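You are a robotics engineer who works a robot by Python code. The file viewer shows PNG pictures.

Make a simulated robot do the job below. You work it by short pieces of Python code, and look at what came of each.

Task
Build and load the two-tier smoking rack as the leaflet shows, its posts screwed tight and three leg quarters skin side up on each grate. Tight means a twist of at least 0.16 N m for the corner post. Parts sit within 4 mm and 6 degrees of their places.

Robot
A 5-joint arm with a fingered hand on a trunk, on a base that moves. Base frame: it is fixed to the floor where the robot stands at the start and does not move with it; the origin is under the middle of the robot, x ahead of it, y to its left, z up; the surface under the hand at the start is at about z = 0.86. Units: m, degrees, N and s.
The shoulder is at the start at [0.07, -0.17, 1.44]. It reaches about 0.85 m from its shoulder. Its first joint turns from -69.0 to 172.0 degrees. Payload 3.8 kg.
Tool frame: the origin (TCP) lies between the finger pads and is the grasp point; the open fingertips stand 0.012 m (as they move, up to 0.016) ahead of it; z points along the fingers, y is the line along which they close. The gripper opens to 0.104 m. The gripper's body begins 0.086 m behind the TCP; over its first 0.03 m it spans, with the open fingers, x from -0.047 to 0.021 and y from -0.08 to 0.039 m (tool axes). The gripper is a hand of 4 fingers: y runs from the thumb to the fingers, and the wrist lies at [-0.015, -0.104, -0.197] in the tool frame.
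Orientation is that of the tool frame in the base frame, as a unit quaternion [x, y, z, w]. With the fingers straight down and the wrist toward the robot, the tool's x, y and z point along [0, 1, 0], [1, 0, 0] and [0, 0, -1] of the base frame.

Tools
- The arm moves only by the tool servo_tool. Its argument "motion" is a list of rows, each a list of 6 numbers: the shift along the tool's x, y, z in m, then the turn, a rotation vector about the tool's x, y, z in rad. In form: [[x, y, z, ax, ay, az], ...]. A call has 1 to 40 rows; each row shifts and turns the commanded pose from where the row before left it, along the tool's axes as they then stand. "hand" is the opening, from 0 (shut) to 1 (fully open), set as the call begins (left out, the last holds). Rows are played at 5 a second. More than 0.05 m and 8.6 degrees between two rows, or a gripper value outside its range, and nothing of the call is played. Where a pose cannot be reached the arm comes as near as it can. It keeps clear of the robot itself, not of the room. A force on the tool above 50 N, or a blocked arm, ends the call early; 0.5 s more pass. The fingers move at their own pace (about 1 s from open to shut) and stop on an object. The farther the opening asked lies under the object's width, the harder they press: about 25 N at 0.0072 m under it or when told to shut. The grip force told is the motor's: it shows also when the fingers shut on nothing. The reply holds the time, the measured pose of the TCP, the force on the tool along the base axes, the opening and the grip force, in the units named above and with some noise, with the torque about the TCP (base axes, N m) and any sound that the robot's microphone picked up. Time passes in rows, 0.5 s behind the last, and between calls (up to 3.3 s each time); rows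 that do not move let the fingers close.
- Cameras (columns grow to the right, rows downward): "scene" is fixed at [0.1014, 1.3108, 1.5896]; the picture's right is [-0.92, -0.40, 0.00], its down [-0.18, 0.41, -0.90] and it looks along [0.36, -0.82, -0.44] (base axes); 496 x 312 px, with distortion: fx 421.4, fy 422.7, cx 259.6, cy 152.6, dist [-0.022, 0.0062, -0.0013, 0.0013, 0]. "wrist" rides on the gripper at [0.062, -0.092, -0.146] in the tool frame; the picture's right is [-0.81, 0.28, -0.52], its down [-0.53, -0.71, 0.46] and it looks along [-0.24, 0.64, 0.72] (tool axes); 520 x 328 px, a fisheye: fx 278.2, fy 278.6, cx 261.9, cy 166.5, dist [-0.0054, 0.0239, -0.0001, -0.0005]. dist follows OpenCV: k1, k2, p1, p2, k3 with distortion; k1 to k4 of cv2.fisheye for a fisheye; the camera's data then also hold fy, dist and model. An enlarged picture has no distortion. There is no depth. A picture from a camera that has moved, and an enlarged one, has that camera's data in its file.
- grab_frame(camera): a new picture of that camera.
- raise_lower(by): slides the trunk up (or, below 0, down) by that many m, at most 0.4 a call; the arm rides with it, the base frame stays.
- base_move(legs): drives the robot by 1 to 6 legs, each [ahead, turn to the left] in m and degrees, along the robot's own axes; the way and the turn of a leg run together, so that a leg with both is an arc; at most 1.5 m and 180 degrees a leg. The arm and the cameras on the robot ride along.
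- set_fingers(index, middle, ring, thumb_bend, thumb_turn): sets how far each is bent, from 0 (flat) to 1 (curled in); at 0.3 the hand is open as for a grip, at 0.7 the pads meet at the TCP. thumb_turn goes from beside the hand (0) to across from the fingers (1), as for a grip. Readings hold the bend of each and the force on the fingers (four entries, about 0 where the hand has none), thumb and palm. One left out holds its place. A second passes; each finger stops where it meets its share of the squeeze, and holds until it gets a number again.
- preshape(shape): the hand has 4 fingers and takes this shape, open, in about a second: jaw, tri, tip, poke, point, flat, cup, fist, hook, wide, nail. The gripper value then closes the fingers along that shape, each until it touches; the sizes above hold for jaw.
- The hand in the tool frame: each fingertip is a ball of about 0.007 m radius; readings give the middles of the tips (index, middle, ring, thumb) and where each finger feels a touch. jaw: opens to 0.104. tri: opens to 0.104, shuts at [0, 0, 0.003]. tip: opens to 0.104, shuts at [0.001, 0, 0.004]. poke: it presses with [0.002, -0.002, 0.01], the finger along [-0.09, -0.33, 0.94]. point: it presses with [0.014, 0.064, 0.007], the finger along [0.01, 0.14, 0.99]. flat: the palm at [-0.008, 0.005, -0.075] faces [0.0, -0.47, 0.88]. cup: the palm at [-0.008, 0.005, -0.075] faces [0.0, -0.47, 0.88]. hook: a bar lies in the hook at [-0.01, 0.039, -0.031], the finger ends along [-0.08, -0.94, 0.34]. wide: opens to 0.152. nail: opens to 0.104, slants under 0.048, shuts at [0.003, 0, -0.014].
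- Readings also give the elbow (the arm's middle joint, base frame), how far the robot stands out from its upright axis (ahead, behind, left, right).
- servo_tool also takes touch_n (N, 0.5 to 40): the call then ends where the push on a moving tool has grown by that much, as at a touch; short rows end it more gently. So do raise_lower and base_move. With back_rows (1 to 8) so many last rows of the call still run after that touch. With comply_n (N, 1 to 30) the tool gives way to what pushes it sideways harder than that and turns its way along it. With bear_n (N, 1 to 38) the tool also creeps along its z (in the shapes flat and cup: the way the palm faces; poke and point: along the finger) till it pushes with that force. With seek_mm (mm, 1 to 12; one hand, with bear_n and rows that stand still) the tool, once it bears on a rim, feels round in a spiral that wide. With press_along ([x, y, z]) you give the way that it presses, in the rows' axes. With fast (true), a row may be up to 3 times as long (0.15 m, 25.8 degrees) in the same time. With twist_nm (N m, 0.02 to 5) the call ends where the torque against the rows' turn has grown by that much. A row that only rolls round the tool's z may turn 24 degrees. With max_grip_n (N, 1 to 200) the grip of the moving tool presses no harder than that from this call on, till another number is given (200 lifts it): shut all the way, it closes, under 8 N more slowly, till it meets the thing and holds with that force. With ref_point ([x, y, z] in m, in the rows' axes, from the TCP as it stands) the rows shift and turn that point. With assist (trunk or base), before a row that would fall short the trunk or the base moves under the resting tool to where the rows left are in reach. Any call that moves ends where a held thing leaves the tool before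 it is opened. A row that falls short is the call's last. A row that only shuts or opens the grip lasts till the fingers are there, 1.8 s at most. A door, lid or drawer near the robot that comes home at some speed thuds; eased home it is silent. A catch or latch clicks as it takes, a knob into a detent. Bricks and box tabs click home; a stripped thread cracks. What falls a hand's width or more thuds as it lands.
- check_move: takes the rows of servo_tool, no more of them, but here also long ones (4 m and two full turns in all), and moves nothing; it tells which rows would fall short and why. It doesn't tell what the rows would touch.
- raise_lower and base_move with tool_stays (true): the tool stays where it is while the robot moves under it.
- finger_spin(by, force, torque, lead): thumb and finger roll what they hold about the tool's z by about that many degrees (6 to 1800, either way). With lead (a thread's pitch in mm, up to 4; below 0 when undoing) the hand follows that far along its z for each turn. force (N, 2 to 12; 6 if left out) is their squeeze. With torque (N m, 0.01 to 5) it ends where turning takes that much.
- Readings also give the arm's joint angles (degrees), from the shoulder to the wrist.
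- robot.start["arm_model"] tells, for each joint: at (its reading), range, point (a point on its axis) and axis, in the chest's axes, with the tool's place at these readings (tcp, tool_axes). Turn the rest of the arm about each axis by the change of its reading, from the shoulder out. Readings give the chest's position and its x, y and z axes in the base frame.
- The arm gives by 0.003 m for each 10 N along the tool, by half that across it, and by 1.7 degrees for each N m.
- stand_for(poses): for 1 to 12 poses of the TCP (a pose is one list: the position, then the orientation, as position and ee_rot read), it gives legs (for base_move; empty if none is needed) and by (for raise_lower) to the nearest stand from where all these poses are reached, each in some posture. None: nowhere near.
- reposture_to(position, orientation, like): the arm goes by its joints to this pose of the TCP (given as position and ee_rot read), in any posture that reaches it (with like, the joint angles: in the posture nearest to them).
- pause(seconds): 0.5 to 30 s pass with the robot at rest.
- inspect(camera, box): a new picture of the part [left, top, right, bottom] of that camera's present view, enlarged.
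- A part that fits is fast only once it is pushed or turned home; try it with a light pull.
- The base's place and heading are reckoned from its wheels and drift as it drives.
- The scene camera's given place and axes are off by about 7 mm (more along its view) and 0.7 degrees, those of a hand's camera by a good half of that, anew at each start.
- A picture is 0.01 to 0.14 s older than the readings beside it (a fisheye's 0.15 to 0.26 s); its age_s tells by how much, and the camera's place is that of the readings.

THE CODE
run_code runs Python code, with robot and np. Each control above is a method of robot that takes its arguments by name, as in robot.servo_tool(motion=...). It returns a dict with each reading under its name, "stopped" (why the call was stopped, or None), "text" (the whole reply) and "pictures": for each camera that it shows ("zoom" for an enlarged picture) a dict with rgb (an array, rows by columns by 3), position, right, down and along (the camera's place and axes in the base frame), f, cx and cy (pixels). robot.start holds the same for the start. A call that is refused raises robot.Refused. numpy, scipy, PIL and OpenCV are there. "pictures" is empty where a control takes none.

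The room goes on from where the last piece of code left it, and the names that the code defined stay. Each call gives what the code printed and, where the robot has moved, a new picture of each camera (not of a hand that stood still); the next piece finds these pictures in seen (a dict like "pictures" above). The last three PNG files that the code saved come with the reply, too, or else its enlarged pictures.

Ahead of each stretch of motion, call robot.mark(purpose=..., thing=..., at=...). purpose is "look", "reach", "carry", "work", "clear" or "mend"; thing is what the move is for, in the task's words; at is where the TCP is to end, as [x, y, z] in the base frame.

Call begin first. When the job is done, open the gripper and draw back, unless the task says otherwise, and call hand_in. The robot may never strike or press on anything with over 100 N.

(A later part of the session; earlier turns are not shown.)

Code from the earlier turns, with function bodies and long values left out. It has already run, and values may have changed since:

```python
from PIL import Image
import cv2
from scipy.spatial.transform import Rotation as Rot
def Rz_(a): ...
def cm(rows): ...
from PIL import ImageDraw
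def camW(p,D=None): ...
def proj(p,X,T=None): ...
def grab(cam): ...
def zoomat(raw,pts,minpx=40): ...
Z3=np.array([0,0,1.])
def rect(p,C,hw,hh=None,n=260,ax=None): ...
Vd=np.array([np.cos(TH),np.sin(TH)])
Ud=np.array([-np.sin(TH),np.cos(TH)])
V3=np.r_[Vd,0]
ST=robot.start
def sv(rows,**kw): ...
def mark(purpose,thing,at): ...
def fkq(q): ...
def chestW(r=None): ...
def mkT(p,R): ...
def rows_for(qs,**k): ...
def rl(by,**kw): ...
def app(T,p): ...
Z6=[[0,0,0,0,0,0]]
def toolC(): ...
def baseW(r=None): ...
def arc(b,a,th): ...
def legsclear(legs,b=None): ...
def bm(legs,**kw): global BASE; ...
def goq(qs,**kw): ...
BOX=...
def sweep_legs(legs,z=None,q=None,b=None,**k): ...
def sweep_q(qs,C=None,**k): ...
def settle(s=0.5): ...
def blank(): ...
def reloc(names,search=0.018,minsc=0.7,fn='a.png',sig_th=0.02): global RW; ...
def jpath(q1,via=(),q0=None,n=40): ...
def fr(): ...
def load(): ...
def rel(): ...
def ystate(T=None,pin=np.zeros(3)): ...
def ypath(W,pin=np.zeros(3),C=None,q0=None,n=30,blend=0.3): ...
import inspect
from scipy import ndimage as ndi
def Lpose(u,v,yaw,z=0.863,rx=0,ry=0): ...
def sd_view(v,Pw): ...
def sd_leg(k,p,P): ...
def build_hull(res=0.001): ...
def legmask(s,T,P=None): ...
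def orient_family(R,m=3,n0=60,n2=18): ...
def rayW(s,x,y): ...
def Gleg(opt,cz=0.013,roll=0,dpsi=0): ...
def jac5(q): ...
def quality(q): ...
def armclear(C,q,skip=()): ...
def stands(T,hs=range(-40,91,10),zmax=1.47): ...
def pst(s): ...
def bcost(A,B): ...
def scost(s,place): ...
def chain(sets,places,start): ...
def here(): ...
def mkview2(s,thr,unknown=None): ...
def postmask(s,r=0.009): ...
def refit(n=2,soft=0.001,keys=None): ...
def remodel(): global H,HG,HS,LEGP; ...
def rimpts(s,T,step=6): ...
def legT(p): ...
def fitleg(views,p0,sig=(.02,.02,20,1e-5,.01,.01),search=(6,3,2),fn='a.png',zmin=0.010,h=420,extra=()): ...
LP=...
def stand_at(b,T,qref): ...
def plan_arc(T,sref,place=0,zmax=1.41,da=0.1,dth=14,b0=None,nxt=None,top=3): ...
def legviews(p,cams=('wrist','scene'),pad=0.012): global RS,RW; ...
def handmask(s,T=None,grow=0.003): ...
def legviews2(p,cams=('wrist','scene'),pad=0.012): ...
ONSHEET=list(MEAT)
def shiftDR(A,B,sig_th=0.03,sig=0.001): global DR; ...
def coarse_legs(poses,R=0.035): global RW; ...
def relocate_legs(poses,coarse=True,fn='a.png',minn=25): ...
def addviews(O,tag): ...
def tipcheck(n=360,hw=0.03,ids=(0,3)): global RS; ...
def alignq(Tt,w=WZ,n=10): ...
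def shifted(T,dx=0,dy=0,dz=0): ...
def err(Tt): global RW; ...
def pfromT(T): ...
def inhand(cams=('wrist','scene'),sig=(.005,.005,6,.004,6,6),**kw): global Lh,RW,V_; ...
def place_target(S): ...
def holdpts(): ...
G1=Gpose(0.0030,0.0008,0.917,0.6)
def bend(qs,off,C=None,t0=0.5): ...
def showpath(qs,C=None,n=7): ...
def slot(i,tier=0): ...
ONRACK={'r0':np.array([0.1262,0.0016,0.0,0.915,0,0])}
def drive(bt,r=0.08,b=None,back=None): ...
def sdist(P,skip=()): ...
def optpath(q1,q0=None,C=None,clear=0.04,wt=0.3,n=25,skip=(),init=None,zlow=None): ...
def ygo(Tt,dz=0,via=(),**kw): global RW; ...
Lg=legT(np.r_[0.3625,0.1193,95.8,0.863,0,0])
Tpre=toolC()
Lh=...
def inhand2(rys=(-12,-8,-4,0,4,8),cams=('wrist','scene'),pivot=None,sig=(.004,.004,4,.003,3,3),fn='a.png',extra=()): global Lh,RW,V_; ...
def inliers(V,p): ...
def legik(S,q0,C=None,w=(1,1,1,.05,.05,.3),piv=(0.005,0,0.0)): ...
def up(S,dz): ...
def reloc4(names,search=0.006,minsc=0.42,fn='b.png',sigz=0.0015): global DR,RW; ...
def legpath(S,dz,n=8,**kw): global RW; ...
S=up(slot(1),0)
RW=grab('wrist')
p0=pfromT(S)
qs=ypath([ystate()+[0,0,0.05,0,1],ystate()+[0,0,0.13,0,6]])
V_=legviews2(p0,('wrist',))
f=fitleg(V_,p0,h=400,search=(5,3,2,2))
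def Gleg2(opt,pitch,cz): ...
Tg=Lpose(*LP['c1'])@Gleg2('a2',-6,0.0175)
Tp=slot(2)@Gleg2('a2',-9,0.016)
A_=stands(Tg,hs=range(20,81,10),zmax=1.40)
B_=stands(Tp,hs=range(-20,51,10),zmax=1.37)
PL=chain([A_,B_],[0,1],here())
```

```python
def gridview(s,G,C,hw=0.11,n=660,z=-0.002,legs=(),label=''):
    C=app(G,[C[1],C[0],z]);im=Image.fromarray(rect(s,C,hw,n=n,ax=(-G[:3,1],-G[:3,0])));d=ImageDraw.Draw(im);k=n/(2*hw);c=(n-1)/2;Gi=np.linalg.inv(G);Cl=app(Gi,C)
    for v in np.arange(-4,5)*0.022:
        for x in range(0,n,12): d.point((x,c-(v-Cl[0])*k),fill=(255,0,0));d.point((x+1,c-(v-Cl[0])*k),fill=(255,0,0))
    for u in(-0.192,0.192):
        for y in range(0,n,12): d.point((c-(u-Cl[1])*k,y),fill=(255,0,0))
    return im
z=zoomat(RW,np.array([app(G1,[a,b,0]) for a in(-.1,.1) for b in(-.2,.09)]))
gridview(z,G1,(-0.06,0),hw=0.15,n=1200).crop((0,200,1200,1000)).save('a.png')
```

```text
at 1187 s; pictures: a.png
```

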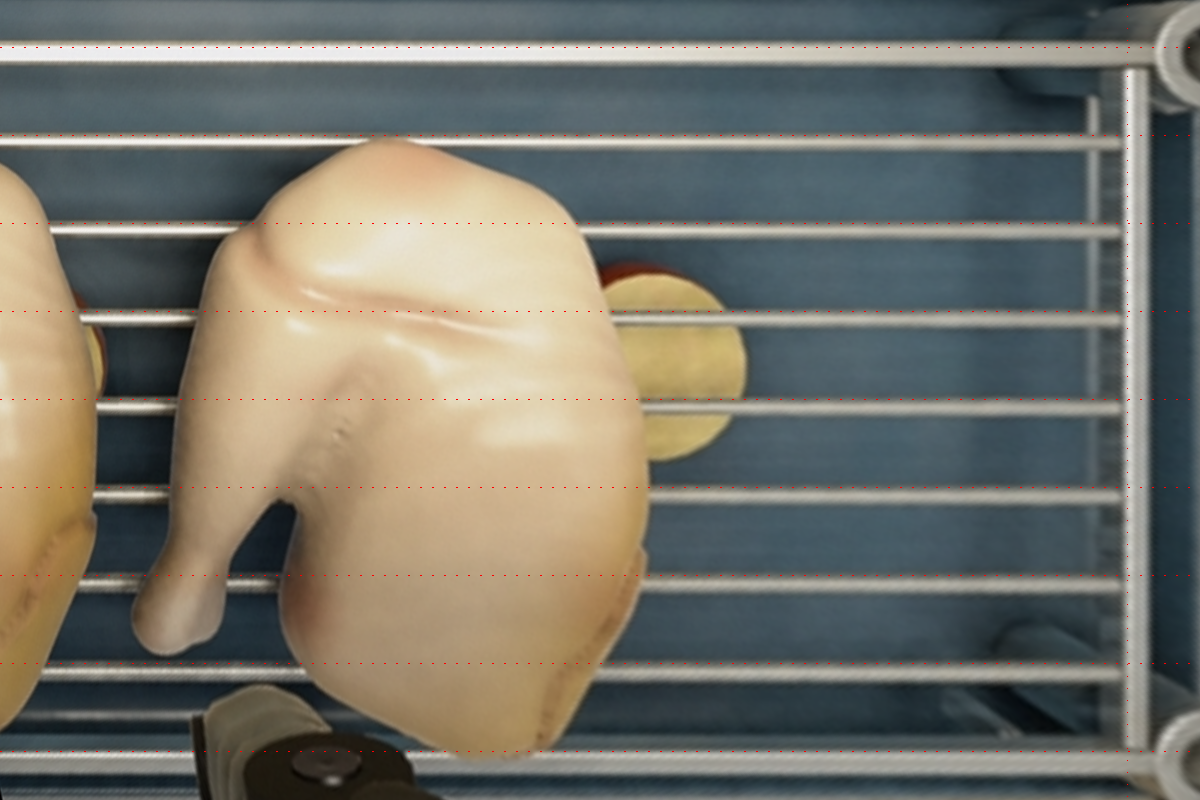

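```python
ONRACK['r1']=np.array([0.0052,0.0002,-2.0,0.915,0,0])
c=plan_arc(Tg,PL[0],nxt=PL[1],top=0,da=0.06,dth=12);c=[s for s in c if legsclear(s['legs'])[0][0]>0.032]
for s in c[:4]: print(np.round(s['legs'],3),pst(s),legsclear(s['legs'])[0])
S1=c[0];qs=jpath(S1['q']);sweep_q(qs);showpath(qs);print(cm(rows_for(qs))[:60]);b=sweep_legs(S1['legs'],q=S1['q'])
```

```text
[[-0.067 41.398]] base(0.492,-0.491) h42 z1.218 q[-53, 124, 93, 26, 79] p[0.46, -0.39, -0.34] clr0.106 dq/cm 3.3 dz 1.2 room 10.1cm [0.0516 0.2873]
[[-0.067 38.998]] base(0.494,-0.492) h40 z1.191 q[-50, 128, 94, 28, 82] p[0.47, -0.37, -0.31] clr0.106 dq/cm 3.5 dz 1.4 room 10.3cm [0.0516 0.2925]
[[-0.067 43.798]] base(0.491,-0.490) h44 z1.240 q[-55, 120, 92, 25, 77] p[0.44, -0.41, -0.36] clr0.106 dq/cm 3.1 dz 1.1 room 9.7cm [0.0516 0.2821]
[[-0.067 46.198]] base(0.490,-0.490) h47 z1.259 q[-56, 116, 91, 24, 75] p[0.42, -0.42, -0.38] clr0.106 dq/cm 3.1 dz 1.0 room 9.2cm [0.0516 0.277 ]
  clearance [('hand', 'leg1', 0.074), ('hand', 'leg0', 0.074), ('hand', 'PFR', 0.092), ('hand', 'PNR', 0.092)]
    [ -0.      0.006   1.063 -89.612  -0.067] tilt 9 [  14.   39.   84. -103.   76.]
    [ -0.104   0.003   1.103 -77.348  15.332] tilt 16 [  4.  52.  86. -83.  77.]
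    [ -0.161   0.03    1.171 -53.803  28.515] tilt 30 [ -8.  67.  87. -60.  77.]
    [ -0.147   0.07    1.215 -26.509  30.596] tilt 36 [-18.  80.  89. -40.  78.]
    [-0.069  0.106  1.221  4.555 21.002] tilt 32 [-30.  96.  90. -17.  78.]
    [ 0.026  0.099  1.192 27.406  7.647] tilt 20 [-41. 109.  92.   3.  79.]
    [ 0.136  0.032  1.147 53.338 -5.997] tilt 6 [-53. 124.  93.  26.  79.]
every row is in reach
fingertips at the last pose, as now be
  legs [[-0.067, 41.398]] -> uv [ 0.4924 -0.491 ] head_t 42.4 base/column clear [0.0516 0.2873]
  clearance [('hand', 'PFL', 0.098), ('hand', 'leg0', 0.154), ('hand', 'PNL', 0.155), ('hand', 'leg1', 0.166)]
at 1187 s; pictures: scene, wrist
```

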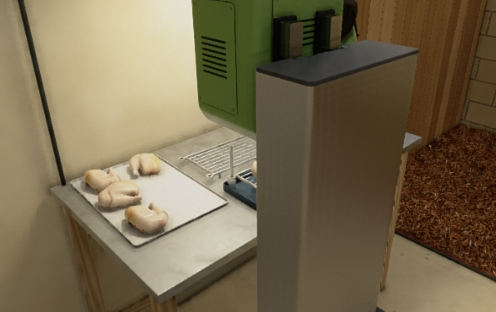

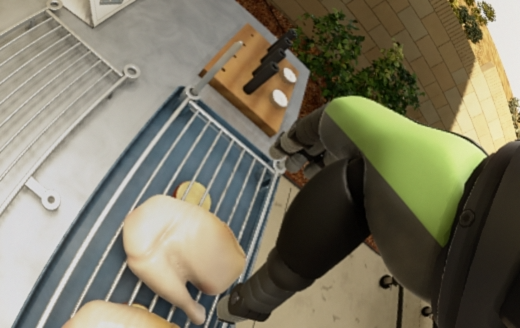

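```python
S1=c[3];qs=optpath(S1['q'],wt=0.3);cl=sweep_q(qs);showpath(qs,n=5);t=cm(rows_for(qs));print(t[:60])
if cl>0.02 and t.startswith('every'):
    mark('reach','leg quarter',Tg[:3,3]);r=goq(qs,hand=0.8)
    if not r['stopped']:
        bm(S1['legs']);rl(S1['z']+0.10-ST['chest position'][2]);settle(0.5)
        coarse_legs([LP[k] for k in ONSHEET]);O=relocate_legs({k:LP[k] for k in ONSHEET},coarse=False);err(Tg)
```

```text
clearance [('hand', 'leg1', 0.032), ('hand', 'leg0', 0.032), ('hand', 'PFL', 0.084), ('hand', 'tray', 0.089)]
    [ -0.      0.006   1.063 -89.612  -0.067] tilt 9 [  14.   39.   84. -103.   76.]
    [  0.     -0.001   1.033 -62.339  10.08 ] tilt 10 [ -9.  47.  98. -72.  79.]
    [  0.021  -0.019   1.041 -27.847  13.774] tilt 14 [-31.  64. 103. -38.  80.]
    [ 0.059 -0.017  1.067  9.731  6.839] tilt 8 [-46.  88. 100.  -7.  80.]
    [ 0.101 -0.001  1.105 48.538 -5.999] tilt 6 [-56. 116.  91.  24.  75.]
every row is in reach
fingertips at the last pose, as now be
t1192.1 uvz [0.1002 0.0001 1.1078] psi_t 48.7 tilt 6.0 F [0.2, 0.4, 0.0] Tq [-0.02, 0.0, -0.01] w 0.1221 gf 0.1 chz 1.4843 q [-56.2, 116.5, 91.5, 23.7, 75.6] base [0.3503, 0.715, -24.4]  
    {"joints allow a turn about the tool's z of": [0.0, 0.0]}
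t1194.7 uvz [0.4973 0.1089 1.1062] psi_t 93.3 tilt 5.9 F [0.8, 1.2, 0.1] Tq [-0.02, -0.03, -0.01] w 0.1221 gf 0.1 chz 1.4847 q [-56.2, 116.4, 91.4, 23.9, 75.5] base [0.2856, 0.7151, 20.2]  
uv [ 0.4891 -0.4881] head_t 45.7
t1196.8 uvz [0.4987 0.108  0.9821] psi_t 93.3 tilt 6.0 F [-0.4, 0.5, 0.0] Tq [0.02, 0.0, 0.01] w 0.1221 gf 0.1 chz 1.3589 q [-56.1, 116.5, 91.4, 23.7, 75.6] base [0.2857, 0.7151, 20.2]  
  coarse score 5.4
  shift uv mm [5. 5.] deg 0.00 res mm [0. 0.]
  c1 [  0.5079   0.1144 187.7343]  leg u 0.5074 v 0.1142 yaw 186.8 z 0.8630 rx 0.0 ry -0.0 n [88] med 0.46 mm
  c3 [ 0.5146  0.2748 86.3732]  leg u 0.5143 v 0.2780 yaw 84.7 z 0.8630 rx -0.0 ry -0.0 n [40] med 0.32 mm
  shift uv mm [ 0.4 -1.4] deg 0.17 res mm [-1.7  0.1 -1.5  0.6  1.2 -0.1  2.2 -0.6]
  to go uvz mm [   9.7   -3.7 -102.5] rot(u,v,z) [-0.1 -0.1  1.1]
at 1197 s; pictures: scene, wrist, a.png
```

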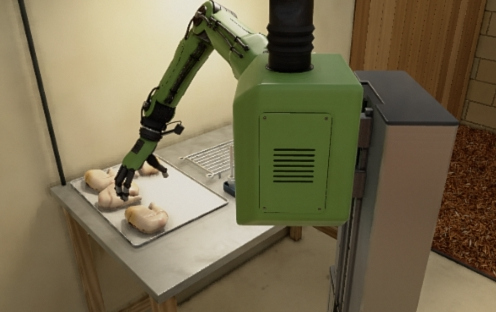

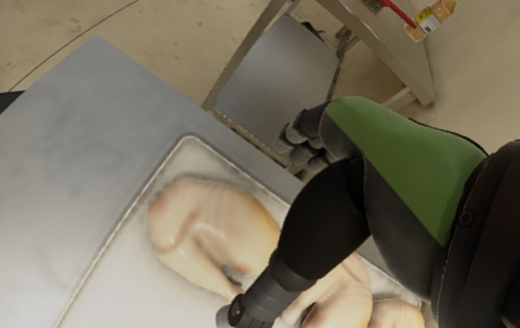

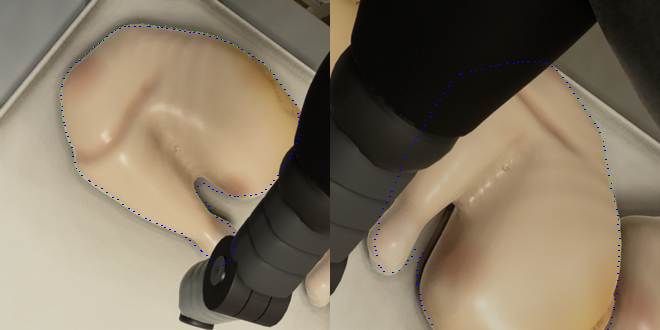

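```python
def pick_down(k,opt,pitch,cz,hand=0.79,grip=22,dy=0):
    global Lg,Tg,Tpre,Lh,RW,V_
    V_=legviews2(LP[k],('wrist',));f=fitleg(V_,LP[k],fn=None);f[2]=0.5*(f[2]+LP[k][2]);Lg=legT(f);Tg=shifted(Lg@Gleg2(opt,pitch,cz),dy=dy)
    qs=alignq(Tg);assert sweep_q(qs)>0.004;goq(qs,hand=hand);e=err(Tg);assert np.hypot(*e[:2])<0.004
    rl(e[2]+0.045);r=rl(-0.045,touch_n=4);settle(0.5);e=err(Tg);rel();Tpre=toolC();Lh=np.linalg.inv(Tpre)@Lg
    if abs(e[2])<0.003: close(grip)
def close(grip=22):
    r=sv(Z6*5,hand=0.0,max_grip_n=grip);rel();fr()
pick_down('c1','a2',-6,0.0180)
f=inhand2(rys=(0,),sig=(.003,.003,3,.001,1.5,1.5))
```

```text
leg u 0.5075 v 0.1128 yaw 187.0 z 0.8630 rx 0.0 ry -0.0 n [88] med 0.45 mm
  shift mm [ 9.4 -5.2] dz 0.0033 q [-55.8 117.6  93.   22.6  76. ]
  clearance [('hand', 'meat', 0.04), ('hand', 'table', 0.098), ('arm', 'meat', 0.121), ('arm', 'table', 0.179)]
t1198.3 uvz [0.5138 0.1073 0.9847] psi_t 94.0 tilt 6.0 F [1.0, -0.2, 0.2] Tq [0.0, 0.03, -0.02] w 0.1176 gf 0.1 chz 1.3589 q [-55.7, 117.5, 93.0, 22.6, 76.3] base [0.2857, 0.7151, 20.2]  
    {"joints allow a turn about the tool's z of": [0.0, 0.0]}
  to go uvz mm [  -0.1   -0.7 -104.7] rot(u,v,z) [-0.1 -0.   0.3]
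t1199.6 uvz [0.514  0.1077 0.9254] psi_t 94.1 tilt 6.1 F [1.1, -0.1, 0.3] Tq [-0.01, 0.0, 0.01] w 0.1177 gf 0.1 chz 1.2992 q [-55.6, 117.7, 93.1, 22.7, 76.4] base [0.2857, 0.7151, 20.2]  
t1202.9 uvz [0.513  0.1066 0.8804] psi_t 94.0 tilt 5.9 F [-0.2, -1.2, -0.1] Tq [-0.03, 0.01, 0.0] w 0.1177 gf 0.0 chz 1.2546 q [-55.7, 117.5, 93.0, 22.6, 76.3] base [0.2857, 0.7151, 20.2]  
  to go uvz mm [ 0.3 -0.4  0.7] rot(u,v,z) [-0.1 -0.   0.3]
   Fu 0.2 Fv 0.3 Fz -0.2 [0.1, 0.0, 0.0, 0.1, 0.1, 0.0] None [[0.0064, 0.0668, -0.0006], [-0.0003, -0.0669, -0.0027]]
t1205.3 uvz [0.5133 0.1064 0.8806] psi_t 94.0 tilt 5.9 F [-0.6, 0.5, 1.7] Tq [0.03, -0.03, 0.01] w 0.1018 gf 19.5 chz 1.2546 q [-55.6, 117.5, 93.1, 22.6, 76.2] base [0.2857, 0.7151, 20.2]  
    {'mean force': [0.36, 0.7, 1.41], 'touch': [None, [-0.0096, 0.0469, 0.0062], [-0.0282, 0.0474, -0.0016], [-0.0004, -0.0539, -0.0077]], "joints allow a turn about the tool's z of": [0.0, 0.0]}
   Fu 0.8 Fv 0.0 Fz 1.4 [0.1, 2.6, 0.5, 0.0, 1.4, 0.0] [None, [-0.0096, 0.0469, 0.0062], [-0.0282, 0.0474, -0.0016], [-0.0004, -0.0539, -0.0077]] [[0.0059, 0.0576, 0.0032], [0.0006, -0.0611, 0.0012]]
   bend [0.31, 0.37, 0.35, 0.36, 0.98] ff [0.1, 2.6, 0.5, 0.0, 1.4, 0.0] 
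   tips [[0.0059, 0.0576, 0.0032], [-0.0116, 0.0507, 0.0031], [-0.0274, 0.0531, -0.0005], [0.0006, -0.0611, 0.0012]] 
   touch [None, [-0.0096, 0.0469, 0.0062], [-0.0282, 0.0474, -0.0016], [-0.0004, -0.0539, -0.0077]]
   [(96, np.float64(0.1))]
  leg u 0.5057 v 0.1144 yaw -172.7 z 0.8628 rx 0.3 ry 0.2 n [65, 26] med 0.53 mm
at 1205 s; pictures: scene, wrist, a.png
```

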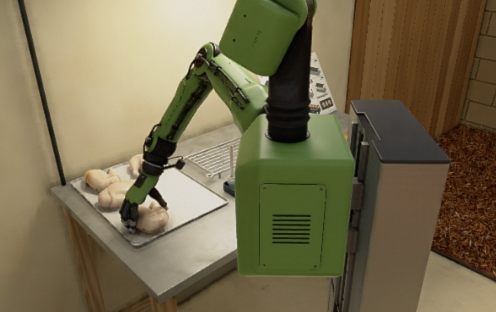

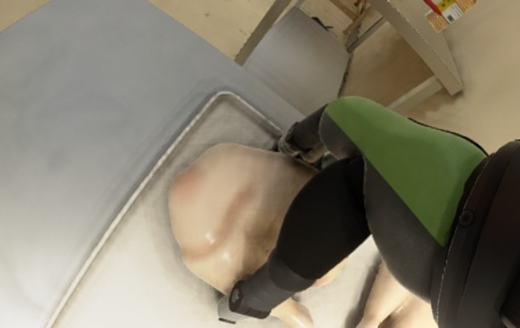

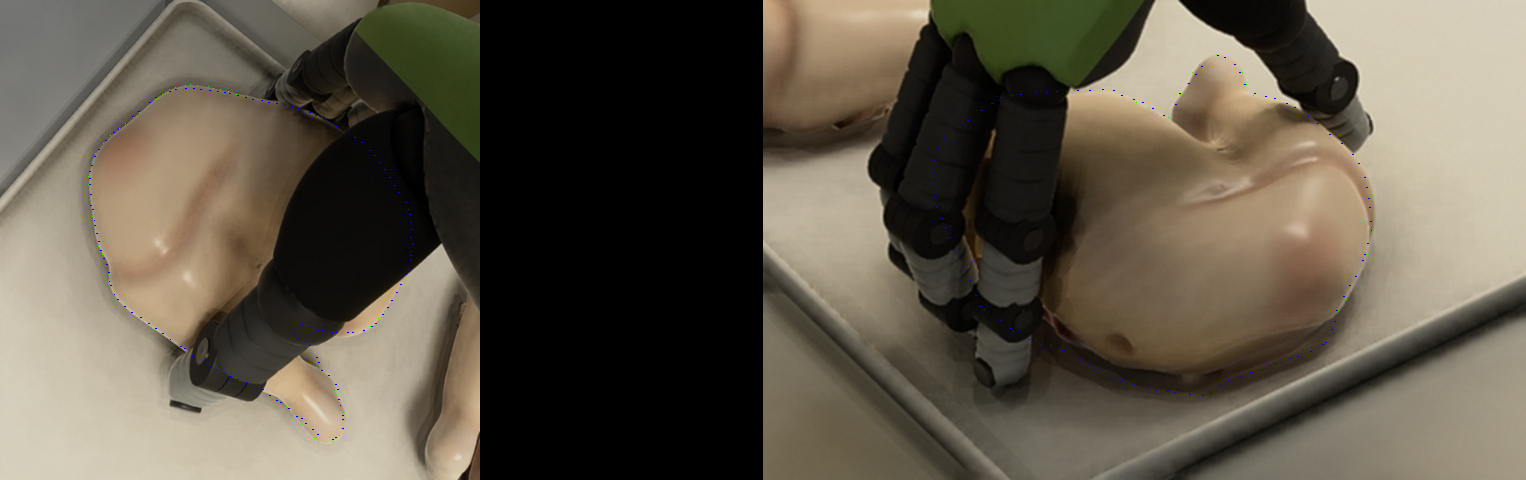

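```python
mark('carry','leg quarter',(slot(2)@np.linalg.inv(Lh))[:3,3])
r=rl(0.002);rel();fr()
if ST['finger forces'][4]>14:
    r=rl(0.075);settle(0.5);load();fr();f=inhand2(rys=(-8,-4,0))
```

```text
t1206.2 uvz [0.5124 0.1065 0.8824] psi_t 94.1 tilt 6.4 F [0.0, -0.8, 1.1] Tq [-0.16, 0.15, 0.01] w 0.0973 gf 21.6 chz 1.2561 q [-55.9, 117.9, 92.9, 22.7, 76.5] base [0.2857, 0.7151, 20.2]  
    {'touch': [[0.0059, 0.0425, -0.0161], [-0.0112, 0.0441, 0.0019], [-0.0284, 0.0472, 0.0], [0.0016, -0.0519, -0.008]]}
   Fu -0.7 Fv 0.3 Fz 1.1 [12.1, 9.6, 3.5, 0.0, 26.9, 0.0] [[0.0059, 0.0425, -0.0161], [-0.0112, 0.0441, 0.0019], [-0.0284, 0.0472, 0.0], [0.0016, -0.0519, -0.008]] [[0.0058, 0.0502, 0.0048], [0.0014, -0.059, 0.0016]]
   bend [0.36, 0.38, 0.36, 0.33, 0.97] ff [12.1, 9.6, 3.5, 0.0, 26.9, 0.0] 
   tips [[0.0058, 0.0502, 0.0048], [-0.0112, 0.0487, 0.0051], [-0.0278, 0.0518, -0.0004], [0.0014, -0.059, 0.0016]] 
   touch [[0.0059, 0.0425, -0.0161], [-0.0112, 0.0441, 0.0019], [-0.0284, 0.0472, 0.0], [0.0016, -0.0519, -0.008]]
t1207.6 uvz [0.5128 0.1064 0.957 ] psi_t 94.3 tilt 6.1 F [0.6, -0.4, -4.3] Tq [0.03, -0.02, 0.0] w 0.0973 gf 21.8 chz 1.3334 q [-55.9, 117.5, 93.2, 22.4, 76.0] base [0.2857, 0.7151, 20.2]  
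    {'touch': [[0.0062, 0.043, -0.0155], [-0.0113, 0.0445, 0.0034], [-0.0287, 0.0467, -0.0003], [-0.0002, -0.052, -0.0078]]}
   Fz -4.73 Fu 0.15 Fv 0.49  load at u -4.8 v 4.7 mm  Tz -0.02 [11.2, 11.1, 3.2, 0.0, 24.9, 0.1]
   bend [0.36, 0.38, 0.36, 0.28, 0.98] ff [11.2, 11.1, 3.2, 0.0, 24.9, 0.1] 
   tips [[0.0058, 0.0502, 0.0048], [-0.0112, 0.0487, 0.0051], [-0.0265, 0.0517, 0.0012], [-0.0004, -0.059, 0.0016]] 
   touch [[0.006, 0.0431, -0.0154], [-0.0117, 0.0448, 0.0029], [-0.028, 0.0472, 0.0008], [-0.0002, -0.0518, -0.007]]
   [(66, np.float64(-4.6)), (73, np.float64(-3.5)), (71, np.float64(-0.5))]
  leg u 0.5064 v 0.1143 yaw -173.1 z 0.9392 rx -0.5 ry -3.6 n [62, 15] med 0.40 mm
at 1208 s; pictures: scene, wrist, a.png
```

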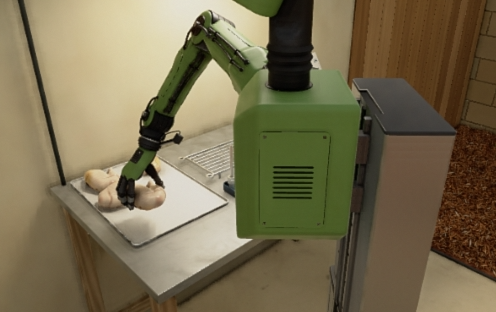

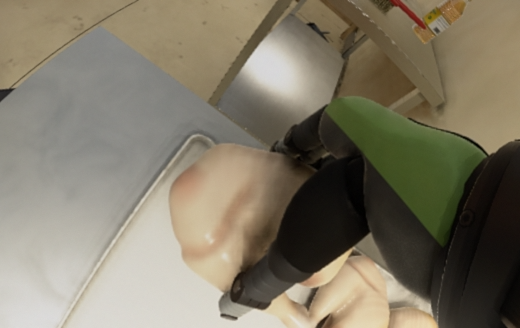

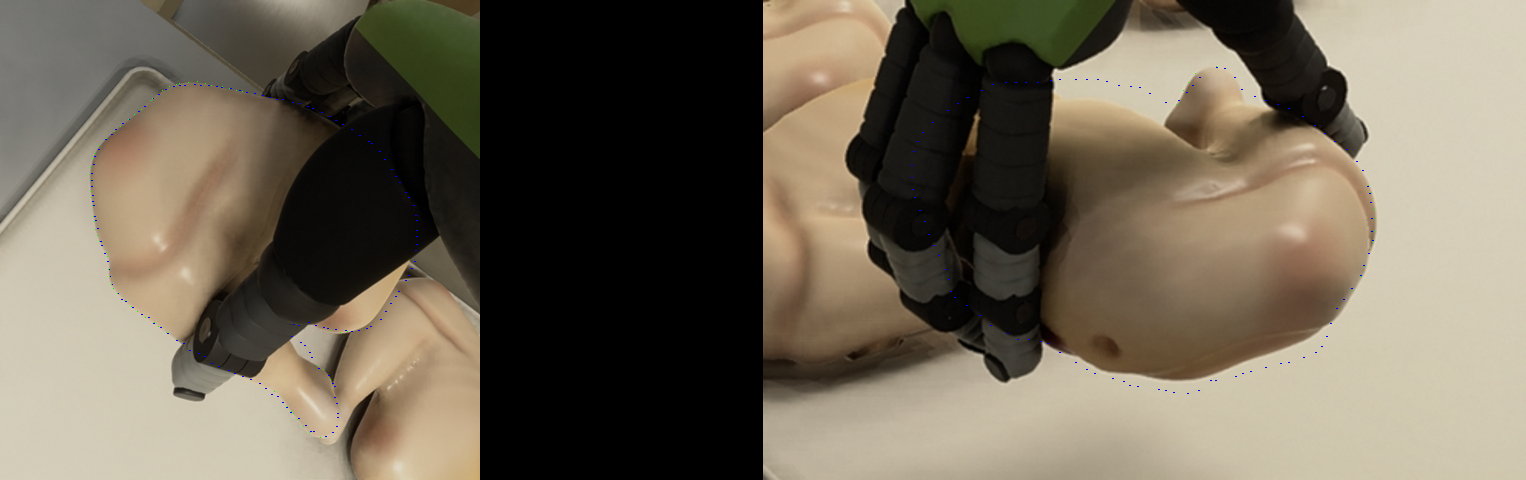

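```python
ONSHEET.remove('c1');f=inhand2(rys=(2,),sig=(.003,.003,3,.002,1.5,1.5),fn=None);HELD=holdpts();S=slot(2);S[:3,3]+=0.0004*V3;Tp=S@np.linalg.inv(Lh);print(np.round(ystate(Tp),4))
c=plan_arc(Tp,PL[1],place=1,zmax=1.39,top=5,da=0.06,dth=10);S2=c[0];b=sweep_legs(S2['legs'],z=1.485);blank()
```

```text
[(72, np.float64(-1.6))]
  leg u 0.5055 v 0.1143 yaw -173.6 z 0.9401 rx -0.6 ry -1.7 n [62, 13] med 0.46 mm
[ -0.1294   0.0098   0.932  -91.6282  -7.8076]
   [[-0.048, -41.85]] base(0.474,-0.528) h3 z1.389 q[46, 40, 23, -64, 68] p[0.49, -0.64, -0.46] clr0.106 dq/cm 5.5 dz 2.6 room 5.3cm cost 0.69
   [[-0.063, -39.85]] base(0.467,-0.541) h6 z1.384 q[47, 41, 21, -63, 69] p[0.49, -0.65, -0.45] clr0.106 dq/cm 5.5 dz 2.6 room 4.8cm cost 0.71
   [[-0.078, -37.85]] base(0.459,-0.554) h7 z1.380 q[48, 42, 19, -63, 69] p[0.48, -0.66, -0.45] clr0.106 dq/cm 5.6 dz 2.7 room 4.3cm cost 0.72
   [[-0.093, -35.85]] base(0.451,-0.566) h10 z1.374 q[49, 43, 18, -63, 70] p[0.47, -0.67, -0.44] clr0.106 dq/cm 5.7 dz 2.7 room 3.9cm cost 0.74
   [[-0.033, -45.85]] base(0.481,-0.515) h0 z1.365 q[44, 38, 34, -71, 67] p[0.53, -0.61, -0.43] clr0.106 dq/cm 6.6 dz 3.3 room 6.9cm cost 0.79
  legs [[-0.048, -41.85]] -> uv [ 0.4739 -0.5282] head_t 4.0 base/column clear [0.0834 0.2754]
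  clearance [('hand', 'PFL', 0.062), ('held', 'PFL', 0.064), ('held', 'PNL', 0.069), ('hand', 'PNL', 0.081)]
at 1208 s; pictures: z.png
```

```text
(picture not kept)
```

```python
for a,th in[(0,-50),(0,-48),(0.015,-50),(0.03,-53),(-0.015,-46),(-0.02,-44),(0.02,-52)]:
    b=arc(baseW(),a,th);s=stand_at(b,Tp,PL[1]['q']);zs=[]
    for du,dv,dh in[(0,0,1.5),(0,0,-1.5),(0.01,0,0),(0,0.01,0),(0,-0.01,0)]:
        x=stand_at(b+np.r_[du*Ud+dv*Vd,np.radians(dh)],Tp,PL[1]['q']);zs.append(round(x['z'],3) if x else None)
    print(a,th,pst(s) if s else None,np.array(zs))
```

```text
0 -50 base(0.494,-0.486) h-4 z1.370 q[42, 36, 39, -72, 65] p[0.54, -0.59, -0.44] clr0.106 dq/cm 6.6 dz 3.2 room 7.8cm [1.394 1.332 1.36  1.398 1.333]
0 -48 base(0.494,-0.486) h-2 z1.401 q[42, 37, 30, -65, 66] p[0.52, -0.6, -0.47] clr0.106 dq/cm 5.5 dz 2.5 room 6.6cm [1.416 1.379 1.39  1.422 1.375]
0.015 -50 base(0.499,-0.472) h-4 z1.402 q[41, 36, 33, -66, 66] p[0.53, -0.59, -0.47] clr0.106 dq/cm 5.6 dz 2.5 room 7.0cm [1.419 1.378 1.393 1.423 1.376]
0.03 -53 base(0.503,-0.458) h-7 z1.386 q[40, 34, 40, -71, 64] p[0.54, -0.57, -0.45] clr0.106 dq/cm 6.2 dz 2.8 room 8.2cm [1.41  1.351 1.378 1.411 1.354]
-0.015 -46 base(0.488,-0.499) h0 z1.399 q[43, 38, 27, -64, 67] p[0.51, -0.62, -0.47] clr0.106 dq/cm 5.4 dz 2.5 room 6.1cm [1.412 1.379 1.387 1.419 1.374]
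-0.02 -44 base(0.486,-0.503) h1 z1.409 q[45, 39, 21, -60, 67] p[0.49, -0.63, -0.48] clr0.106 dq/cm 5.0 dz 2.3 room 4.9cm [1.418 1.396 1.397 1.427 1.388]
0.02 -52 base(0.500,-0.467) h-6 z1.381 q[40, 35, 39, -71, 65] p[0.54, -0.57, -0.45] clr0.106 dq/cm 6.3 dz 3.0 room 8.1cm [1.405 1.345 1.373 1.407 1.347]
at 1208 s; pictures: none, as the robot has not moved
```

```python
L=[[0.02,-52]];b=sweep_legs(L,z=1.485);rl(1.485-ST['chest position'][2]);bm(L);settle(0.5);load();fr()
o=reloc(['cFL','cNL','tab','Tab2','gNL','gFL'],search=0.025,minsc=0.5)
```

```text
legs [[0.02, -52.0]] -> uv [ 0.5003 -0.4674] head_t -6.2 base/column clear [0.0767 0.2754]
  clearance [('hand', 'PFL', 0.06), ('held', 'PFL', 0.063), ('held', 'PNL', 0.081), ('hand', 'PNL', 0.105)]
t1210.4 uvz [0.5123 0.1073 1.1081] psi_t 94.3 tilt 6.1 F [0.3, 0.2, -3.9] Tq [0.0, -0.02, 0.0] w 0.0973 gf 21.9 chz 1.4844 q [-55.8, 117.6, 93.0, 22.7, 76.0] base [0.2857, 0.7151, 20.2]  
    {'touch': [[0.0061, 0.0431, -0.0147], [-0.0115, 0.0452, 0.0032], [-0.0277, 0.0472, 0.0002], [0.0007, -0.0522, -0.0072]]}
t1213.5 uvz [ 0.0488 -0.0824  1.1085] psi_t 42.9 tilt 6.1 F [0.0, -0.7, -4.0] Tq [0.01, 0.02, 0.02] w 0.0973 gf 21.6 chz 1.4823 q [-55.8, 117.7, 93.0, 22.7, 76.1] base [0.3041, 0.713, -30.9]  
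    {'touch': [[0.0054, 0.0434, -0.0144], [-0.0122, 0.0451, 0.003], [-0.0285, 0.0468, 0.0], [-0.0001, -0.0513, -0.0065]]}
uv [ 0.4989 -0.4677] head_t -5.5
   Fz -3.73 Fu 0.09 Fv 0.29  load at u -2.5 v 7.2 mm  Tz 0.01 [10.9, 10.8, 2.9, 0.1, 24.0, 0.0]
   bend [0.36, 0.38, 0.36, 0.28, 0.98] ff [10.9, 10.8, 2.9, 0.1, 24.0, 0.0] 
   tips [[0.0058, 0.0502, 0.0048], [-0.0112, 0.0487, 0.0051], [-0.0265, 0.0517, 0.0012], [-0.0004, -0.059, 0.0016]] 
   touch [[0.0058, 0.0429, -0.0142], [-0.0117, 0.0453, 0.0035], [-0.0279, 0.047, 0.0003], [-0.0003, -0.0522, -0.0066]]
  using ['cNL', 'tab', 'gNL']
reloc shift mm [-5.3 -4.5] deg -0.07 res mm [ 0.4  0.1  0.6 -0.  -1.1 -0.1]
at 1214 s; pictures: scene, wrist, a.png
```

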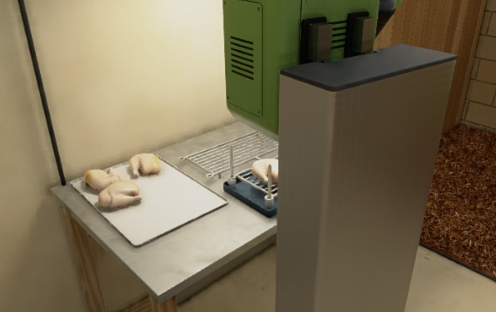

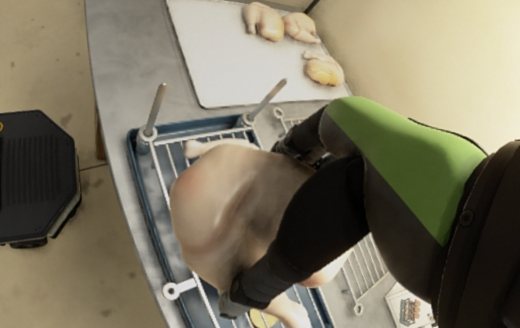

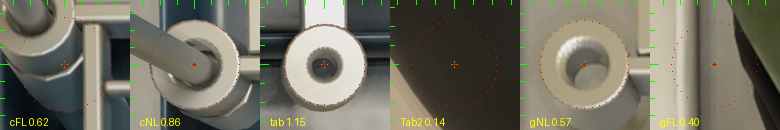

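```python
s=stand_at(baseW(),Tp,PL[1]['q']);print(pst(s))
qs=optpath(s['q'],wt=0.4,clear=0.035);cl=sweep_q(qs);showpath(qs,n=9);print(cm(rows_for(qs,step=0.026,ang=5.6))[:60],len(rows_for(qs,step=0.026,ang=5.6)))
```

```text
base(0.494,-0.470) h-5 z1.390 q[39, 35, 39, -71, 66] p[0.54, -0.57, -0.46] clr0.106 dq/cm 6.0 dz 2.7 room 8.2cm
  clearance [('held', 'PFR', 0.031), ('hand', 'PNR', 0.033), ('held', 'PNR', 0.033), ('hand', 'PFR', 0.045)]
    [ 0.045 -0.086  1.108 42.935 -6.188] tilt 6 [-56. 118.  93.  22.  76.]
    [-0.049 -0.062  1.124 23.741  1.891] tilt 11 [-48. 105.  88.  13.  76.]
    [-0.139 -0.055  1.144  4.761 13.1  ] tilt 21 [-38.  92.  83.   2.  75.]
    [ -0.215  -0.067   1.151 -15.696  23.381] tilt 29 [-26.  80.  77. -10.  74.]
    [ -0.268  -0.088   1.134 -37.969  28.388] tilt 30 [-13.  69.  70. -21.  73.]
    [ -0.285  -0.085   1.11  -59.299  27.408] tilt 27 [  1.  59.  63. -33.  71.]
    [ -0.26   -0.039   1.101 -75.309  19.943] tilt 21 [ 18.  50.  58. -47.  67.]
    [ -0.207   0.006   1.087 -84.099   7.584] tilt 11 [ 31.  42.  51. -61.  65.]
    [ -0.129   0.01    1.026 -91.63   -7.842] tilt 8 [ 39.  35.  39. -71.  66.]
every row is in reach
fingertips at the last pose, as now be 31
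at 1214 s; pictures: scene, wrist
```

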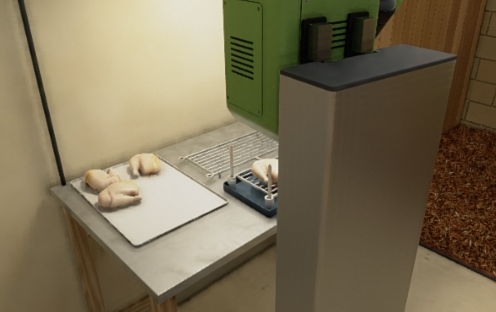

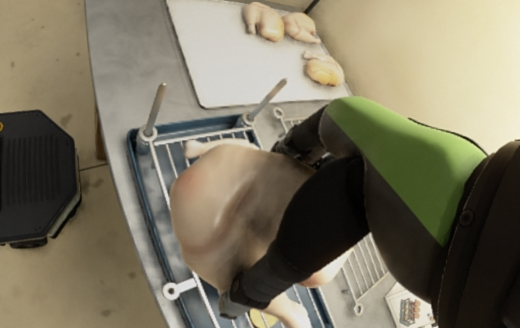

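```python
e_=ystate(chestW()@fkq(s['q']));s0=ystate()
ini=ypath([[-0.03,-0.05,1.075,-5,8],[-0.09,-0.015,1.06,-55,8],e_],n=50);showpath(ini,n=6)
qs=optpath(s['q'],init=ini,wt=0.6,clear=0.035);cl=sweep_q(qs);showpath(qs,n=9);print(cm(rows_for(qs,step=0.026,ang=5.6))[:60],len(rows_for(qs,step=0.026,ang=5.6)))
```

```text
PATH WARNING res 0.0692 margin -31.2
    [ 0.045 -0.086  1.108 42.935 -6.188] tilt 6 [-56. 118.  93.  22.  76.]
    [ 0.007 -0.074  1.101 18.599 -0.64 ] tilt 15 [-50. 106. 105. -12.  78.]
    [-0.029 -0.071  1.103 -6.711  6.004] tilt 6 [-47.  99.  99. -12.  99.]
    [ -0.044  -0.072   1.095 -31.559  11.475] tilt 22 [-38.  82.  96. -12. 110.]
    [ -0.08   -0.013   1.053 -64.14    3.551] tilt 82 [  3.  40.  40.  40. 123.]
    [ -0.129   0.01    1.026 -91.63   -7.842] tilt 78 [ 48.  34. -29.  50. 111.]
  clearance [('hand', 'PFR', 0.022), ('held', 'PFR', 0.023), ('hand', 'leg1', 0.024), ('hand', 'PNR', 0.027)]
    [ 0.045 -0.086  1.108 42.935 -6.188] tilt 6 [-56. 118.  93.  22.  76.]
    [ 0.039 -0.069  1.111 27.053 -1.675] tilt 7 [-51. 111. 101.   3.  81.]
    [ 0.03  -0.099  1.083 12.054  0.434] tilt 5 [-51. 102. 105.  -8.  85.]
    [-0.002 -0.119  1.063 -4.352  1.535] tilt 2 [-51.  95. 103. -13.  94.]
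    [ -0.053  -0.083   1.094 -18.616   7.972] tilt 9 [-45.  93.  96. -11. 105.]
    [ -0.069  -0.057   1.129 -22.85   13.453] tilt 25 [-36.  85.  85.   8. 109.]
    [ -0.061  -0.077   1.109 -24.492  23.832] tilt 45 [-25.  67.  71.  33.  99.]
    [ -0.118  -0.025   1.033 -48.185  29.323] tilt 46 [-4. 47. 55. 18. 82.]
    [ -0.129   0.01    1.026 -91.63   -7.842] tilt 8 [ 39.  35.  39. -71.  66.]
every row is in reach
fingertips at the last pose, as now be 39
at 1214 s; pictures: scene, wrist
```

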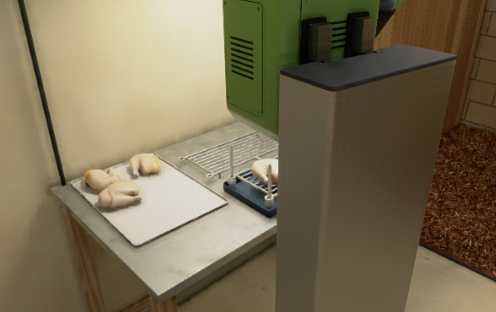

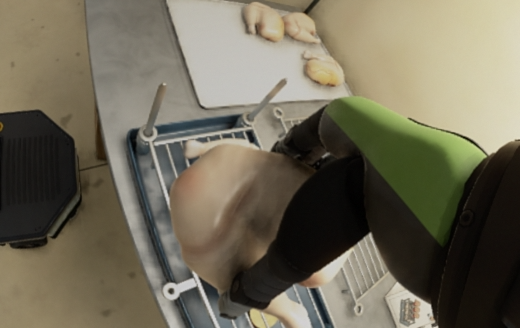

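```python
ini=jpath(s['q'],via=[np.array(v,float) for v in[(-46,92,100,-8,80),(-27,66,100,-42,78),(0,47,88,-78,74),(24,38,65,-86,69)]],n=50);showpath(ini,n=7)
qs=optpath(s['q'],init=ini,wt=0.5,clear=0.035);cl=sweep_q(qs);showpath(qs,n=9);print(cm(rows_for(qs,step=0.026,ang=5.6))[:60],len(rows_for(qs,step=0.026,ang=5.6)))
```

```text
[ 0.045 -0.086  1.108 42.935 -6.188] tilt 6 [-56. 118.  93.  22.  76.]
    [-0.001 -0.095  1.085 12.168  4.152] tilt 7 [-48.  96. 100.  -2.  80.]
    [ -0.071  -0.1     1.073 -18.477  14.087] tilt 16 [-36.  76. 100. -27.  79.]
    [ -0.105  -0.102   1.066 -47.737  17.613] tilt 18 [-20.  60.  99. -53.  77.]
    [ -0.124  -0.106   1.05  -75.117  11.193] tilt 12 [ -2.  48.  89. -77.  74.]
    [ -0.115  -0.051   1.045 -90.142  -0.779] tilt 5 [ 22.  39.  68. -86.  70.]
    [ -0.129   0.01    1.026 -91.63   -7.842] tilt 8 [ 39.  35.  39. -71.  66.]
  clearance [('hand', 'PNR', 0.031), ('held', 'leg1', 0.035), ('hand', 'leg1', 0.04), ('held', 'PNR', 0.05)]
    [ 0.045 -0.086  1.108 42.935 -6.188] tilt 6 [-56. 118.  93.  22.  76.]
    [ 0.018 -0.103  1.083 20.396  1.044] tilt 3 [-51. 101.  98.   6.  79.]
    [-0.008 -0.118  1.058 -3.04   7.581] tilt 8 [-45.  84. 102. -12.  81.]
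    [ -0.038  -0.122   1.041 -27.005  12.532] tilt 13 [-36.  68. 103. -31.  81.]
    [ -0.064  -0.105   1.035 -49.35   14.379] tilt 14 [-22.  55. 100. -50.  79.]
    [ -0.081  -0.071   1.038 -67.087  11.523] tilt 12 [ -5.  46.  93. -66.  76.]
    [ -0.094  -0.035   1.037 -78.736   5.444] tilt 7 [ 10.  39.  80. -74.  73.]
    [ -0.111  -0.007   1.032 -85.939  -0.932] tilt 2 [ 24.  36.  63. -75.  69.]
    [ -0.129   0.01    1.026 -91.63   -7.842] tilt 8 [ 39.  35.  39. -71.  66.]
every row is in reach
fingertips at the last pose, as now be 29
at 1214 s; pictures: scene, wrist
```

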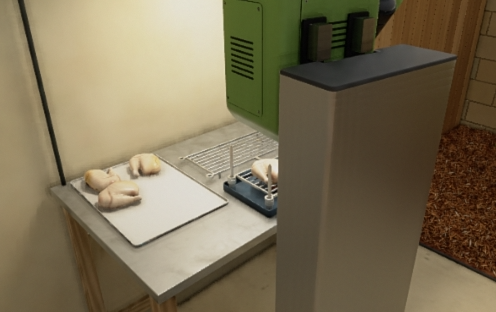

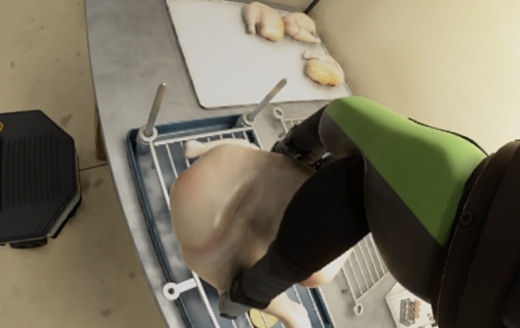

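```python
def barobs(z,G):
    I=cv2.GaussianBlur(z['rgb'].astype(np.float32),(0,0),0.8);F=(I[...,0]-I[...,2])/(I.sum(2)+30)*3+I.mean(2)/400;t=np.arange(-8,8.01,0.25)*1e-3;out=[];o=camW(z)[:3,3]
    items=[(np.array([v,u,-0.004]),0) for v in np.arange(-3,4)*0.022 for u in np.arange(-0.17,0.171,0.02)]+[(np.array([v,u,-0.004]),1) for u in(-0.192,0.192) for v in np.arange(-3.5,4)*0.022]
    for P,ax in items:
        Pw=app(G,P);X=Pw+t[:,None]*G[:3,ax]
        if (Pw-o)@camW(z)[:3,2]<0.03: continue
        px=proj(z,X);f=ndi.map_coordinates(F,[px[:,1],px[:,0]],order=1,cval=np.nan)
        if np.isnan(f).any(): continue
        bg=max(f[:6].max(),f[-6:].max());pk=f.max()
        if bg>0.05 or pk-bg<0.3: continue
        i=np.nonzero(f>bg+0.35*(pk-bg))[0];w=t[i[-1]]-t[i[0]]
        if not 0.002<w<0.008: continue
        Q=Pw+0.5*(t[i[0]]+t[i[-1]])*G[:3,ax];out.append((o,(Q-o)/np.linalg.norm(Q-o),Pw,G[:3,1-ax],ax))
    return out
src=inspect.getsource(reloc4).replace("sigz=0.0015):","sigz=0.002,bars=None):").replace("    c=toolC()[:3,3]\n","    c=toolC()[:3,3];BO=[]\n    if bars is not None:\n        for ua,ub in bars[1]:\n            z=zoomat(RW,np.array([P for P in(app(bars[0],[a,b,0]) for a in np.linspace(-.08,.08,5) for b in np.linspace(ua,ub,5)) if vis(RW,P,-15)]))\n            if z is not None: BO+=barobs(z,bars[0])\n    def bres(T): return np.array([(P-app(T,a))@np.cross(T[:3,:3]@d,l)/np.linalg.norm(np.cross(T[:3,:3]@d,l))/0.0012 for a,d,P,l,ax in BO])\n").replace(",(x[2]+DR[2,3])/sigz",",bres(T),(x[2]+DR[2,3])/sigz").replace("s.fun[:-2].reshape(-1,3),axis=1),1)","s.fun[:3*len(obs)].reshape(-1,3),axis=1),1),'bars',[sum(b[4]==k for b in BO) for k in(0,1)],'rms %.2f'%(1.2*np.sqrt(np.mean(np.r_[bres(M(x)),0]**2)))")
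R4SRC=src;exec(src)
r=goq(qs,step=0.026,ang=5.6,tail=Z6*2);load();fr()
o=reloc(['cFR','tab','Tab2','gNR','sp1','th1'],search=0.012,minsc=0.5,fn=None)
reloc4(['cFR','tab','cNR'],bars=(G1,[(-0.2,-0.05)]));f=inhand2(rys=(-6,-3,0),cams=('wrist',),sig=(.003,.003,3,.002,1.5,2))
```

```text
t1221.2 uvz [-0.1309  0.0102  1.0261] psi_t -91.6 tilt 7.8 F [0.2, -0.3, -4.3] Tq [-0.01, -0.07, -0.01] w 0.0977 gf 21.5 chz 1.4838 q [39.4, 34.8, 39.3, -70.6, 65.7] base [0.3041, 0.713, -30.9]  
    {'mean force': [-0.01, 0.16, -4.44], 'touch': [[0.0052, 0.0433, -0.0144], [-0.0115, 0.0449, 0.0038], [-0.0278, 0.0479, -0.0005], [0.0001, -0.0519, -0.0061]], "joints allow a turn about the tool's z of": [0.0, 0.0]}
   Fz -4.44 Fu 0.14 Fv -0.08  load at u -4.8 v -15.2 mm  Tz -0.01 [9.3, 10.1, 3.1, 0.0, 21.9, 0.0]
   bend [0.36, 0.38, 0.36, 0.29, 0.98] ff [9.3, 10.1, 3.1, 0.0, 21.9, 0.0] 
   tips [[0.0058, 0.0502, 0.0048], [-0.0117, 0.0496, 0.0048], [-0.0265, 0.0517, 0.0012], [-0.0004, -0.059, 0.0016]] 
   touch [[0.0052, 0.0433, -0.0144], [-0.0115, 0.0449, 0.0038], [-0.0278, 0.0479, -0.0005], [0.0001, -0.0519, -0.0061]]
  using ['cFR', 'Tab2', 'gNR', 'sp1', 'th1']
reloc shift mm [-1.   2.7] deg 0.02 res mm [-1.9  0.1 -0.2 -0.3  1.  -0.3 -0.3 -0.3  1.3  0.7]
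  reloc4 ['cFR'] uvz mm [ 0.1  2.  -1.2] deg -0.09 res [0.] bars [6, 0] rms 0.33 DRz -0.0011
   [(62, np.float64(-6.0)), (58, np.float64(-3.0)), (53, np.float64(-0.3))]
  leg u -0.1228 v 0.0000 yaw 0.8 z 1.0073 rx 0.1 ry -5.9 n [54] med 0.42 mm
at 1221 s; pictures: scene, wrist, b.png, a.png
```

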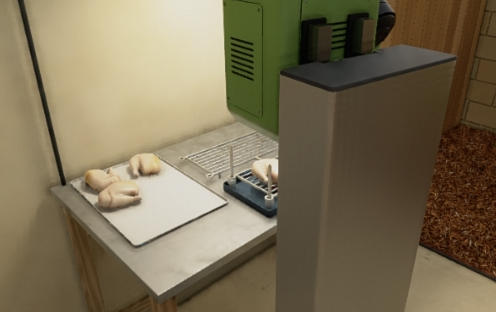

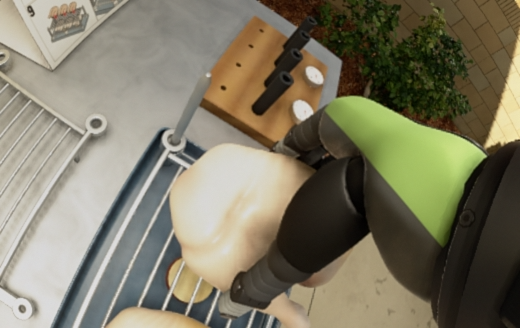

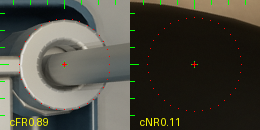

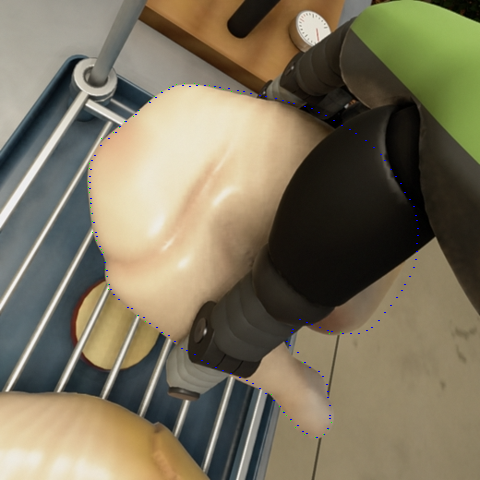

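```python
f=inhand2(rys=(5,),cams=('wrist',),sig=(.003,.003,3,.0015,1.0,0.7),fn=None)
def align_leg(S,tilt=False):
    """xy and yaw of the held leg onto S; tool tilt stays"""
    global RW
    RW=grab('wrist');T=toolC();L=T@Lh;p=pfromT(L);ps=pfromT(S);R=Rz_(np.radians((ps[2]-p[2]+180)%360-180));Tt=mkT(S[:3,3]+R@(T[:3,3]-L[:3,3]),R@T[:3,:3])
    return (S@np.linalg.inv(Lh)) if tilt else Tt
Tt=align_leg(S);qs=alignq(Tt);goq(qs);e=err(Tt);rl(e[2]+0.009);settle(0.5);load()
reloc4(['cFR','tab','cNR'],bars=(G1,[(-0.2,-0.05)]));print(pfromT(toolC()@Lh));f=inhand2(rys=(0,),cams=('wrist',),sig=(.003,.003,3,.0015,1.0,0.7));print(pfromT(S))
```

```text
[(49, np.float64(-1.0))]
  leg u -0.1210 v 0.0004 yaw 0.0 z 1.0074 rx 0.2 ry -1.0 n [50] med 0.41 mm
  shift mm [-0.2  1.5] dz 0.0013 q [ 39.7  34.8  39.1 -70.5  65.2]
t1222.1 uvz [-0.1271  0.0107  1.0263] psi_t -91.2 tilt 7.7 F [-0.5, 0.0, -4.8] Tq [0.01, -0.04, 0.02] w 0.0977 gf 22.0 chz 1.4837 q [39.6, 34.8, 39.2, -70.5, 65.2] base [0.3041, 0.713, -30.9]  
    {'touch': [[0.0066, 0.0433, -0.0142], [-0.0122, 0.0453, 0.0048], [-0.0282, 0.0474, 0.0008], [0.0008, -0.0526, -0.0063]], "joints allow a turn about the tool's z of": [0.0, 0.0]}
  to go uvz mm [  0.4  -0.1 -94. ] rot(u,v,z) [-0.1  0.1  0. ]
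t1223.7 uvz [-0.1281  0.0097  0.9405] psi_t -91.2 tilt 7.7 F [-0.9, 0.5, -4.2] Tq [0.0, -0.04, 0.03] w 0.0977 gf 22.0 chz 1.3998 q [39.4, 34.8, 39.4, -70.7, 65.3] base [0.3041, 0.713, -30.9]  
    {'touch': [[0.0062, 0.0428, -0.0139], [-0.0127, 0.045, 0.004], [-0.0279, 0.0483, 0.0004], [0.0003, -0.0517, -0.0058]]}
   Fz -4.20 Fu -0.33 Fv 0.12  load at u 3.3 v -4.2 mm  Tz 0.01 [9.2, 10.0, 3.1, 0.1, 21.8, 0.1]
  reloc4 ['cFR'] uvz mm [-0.8  0.1 -0.6] deg -0.09 res [0.5] bars [6, 1] rms 0.67 DRz -0.0016
[-0.1222  0.0011  0.4143  0.9234 -0.0728 -1.0652]
   [(53, np.float64(-1.1))]
  leg u -0.1230 v 0.0011 yaw 0.4 z 0.9209 rx -0.1 ry -1.1 n [59] med 0.42 mm
[-0.1212  0.0018  0.45    0.915   0.      0.    ]
at 1224 s; pictures: scene, wrist, b.png, a.png
```

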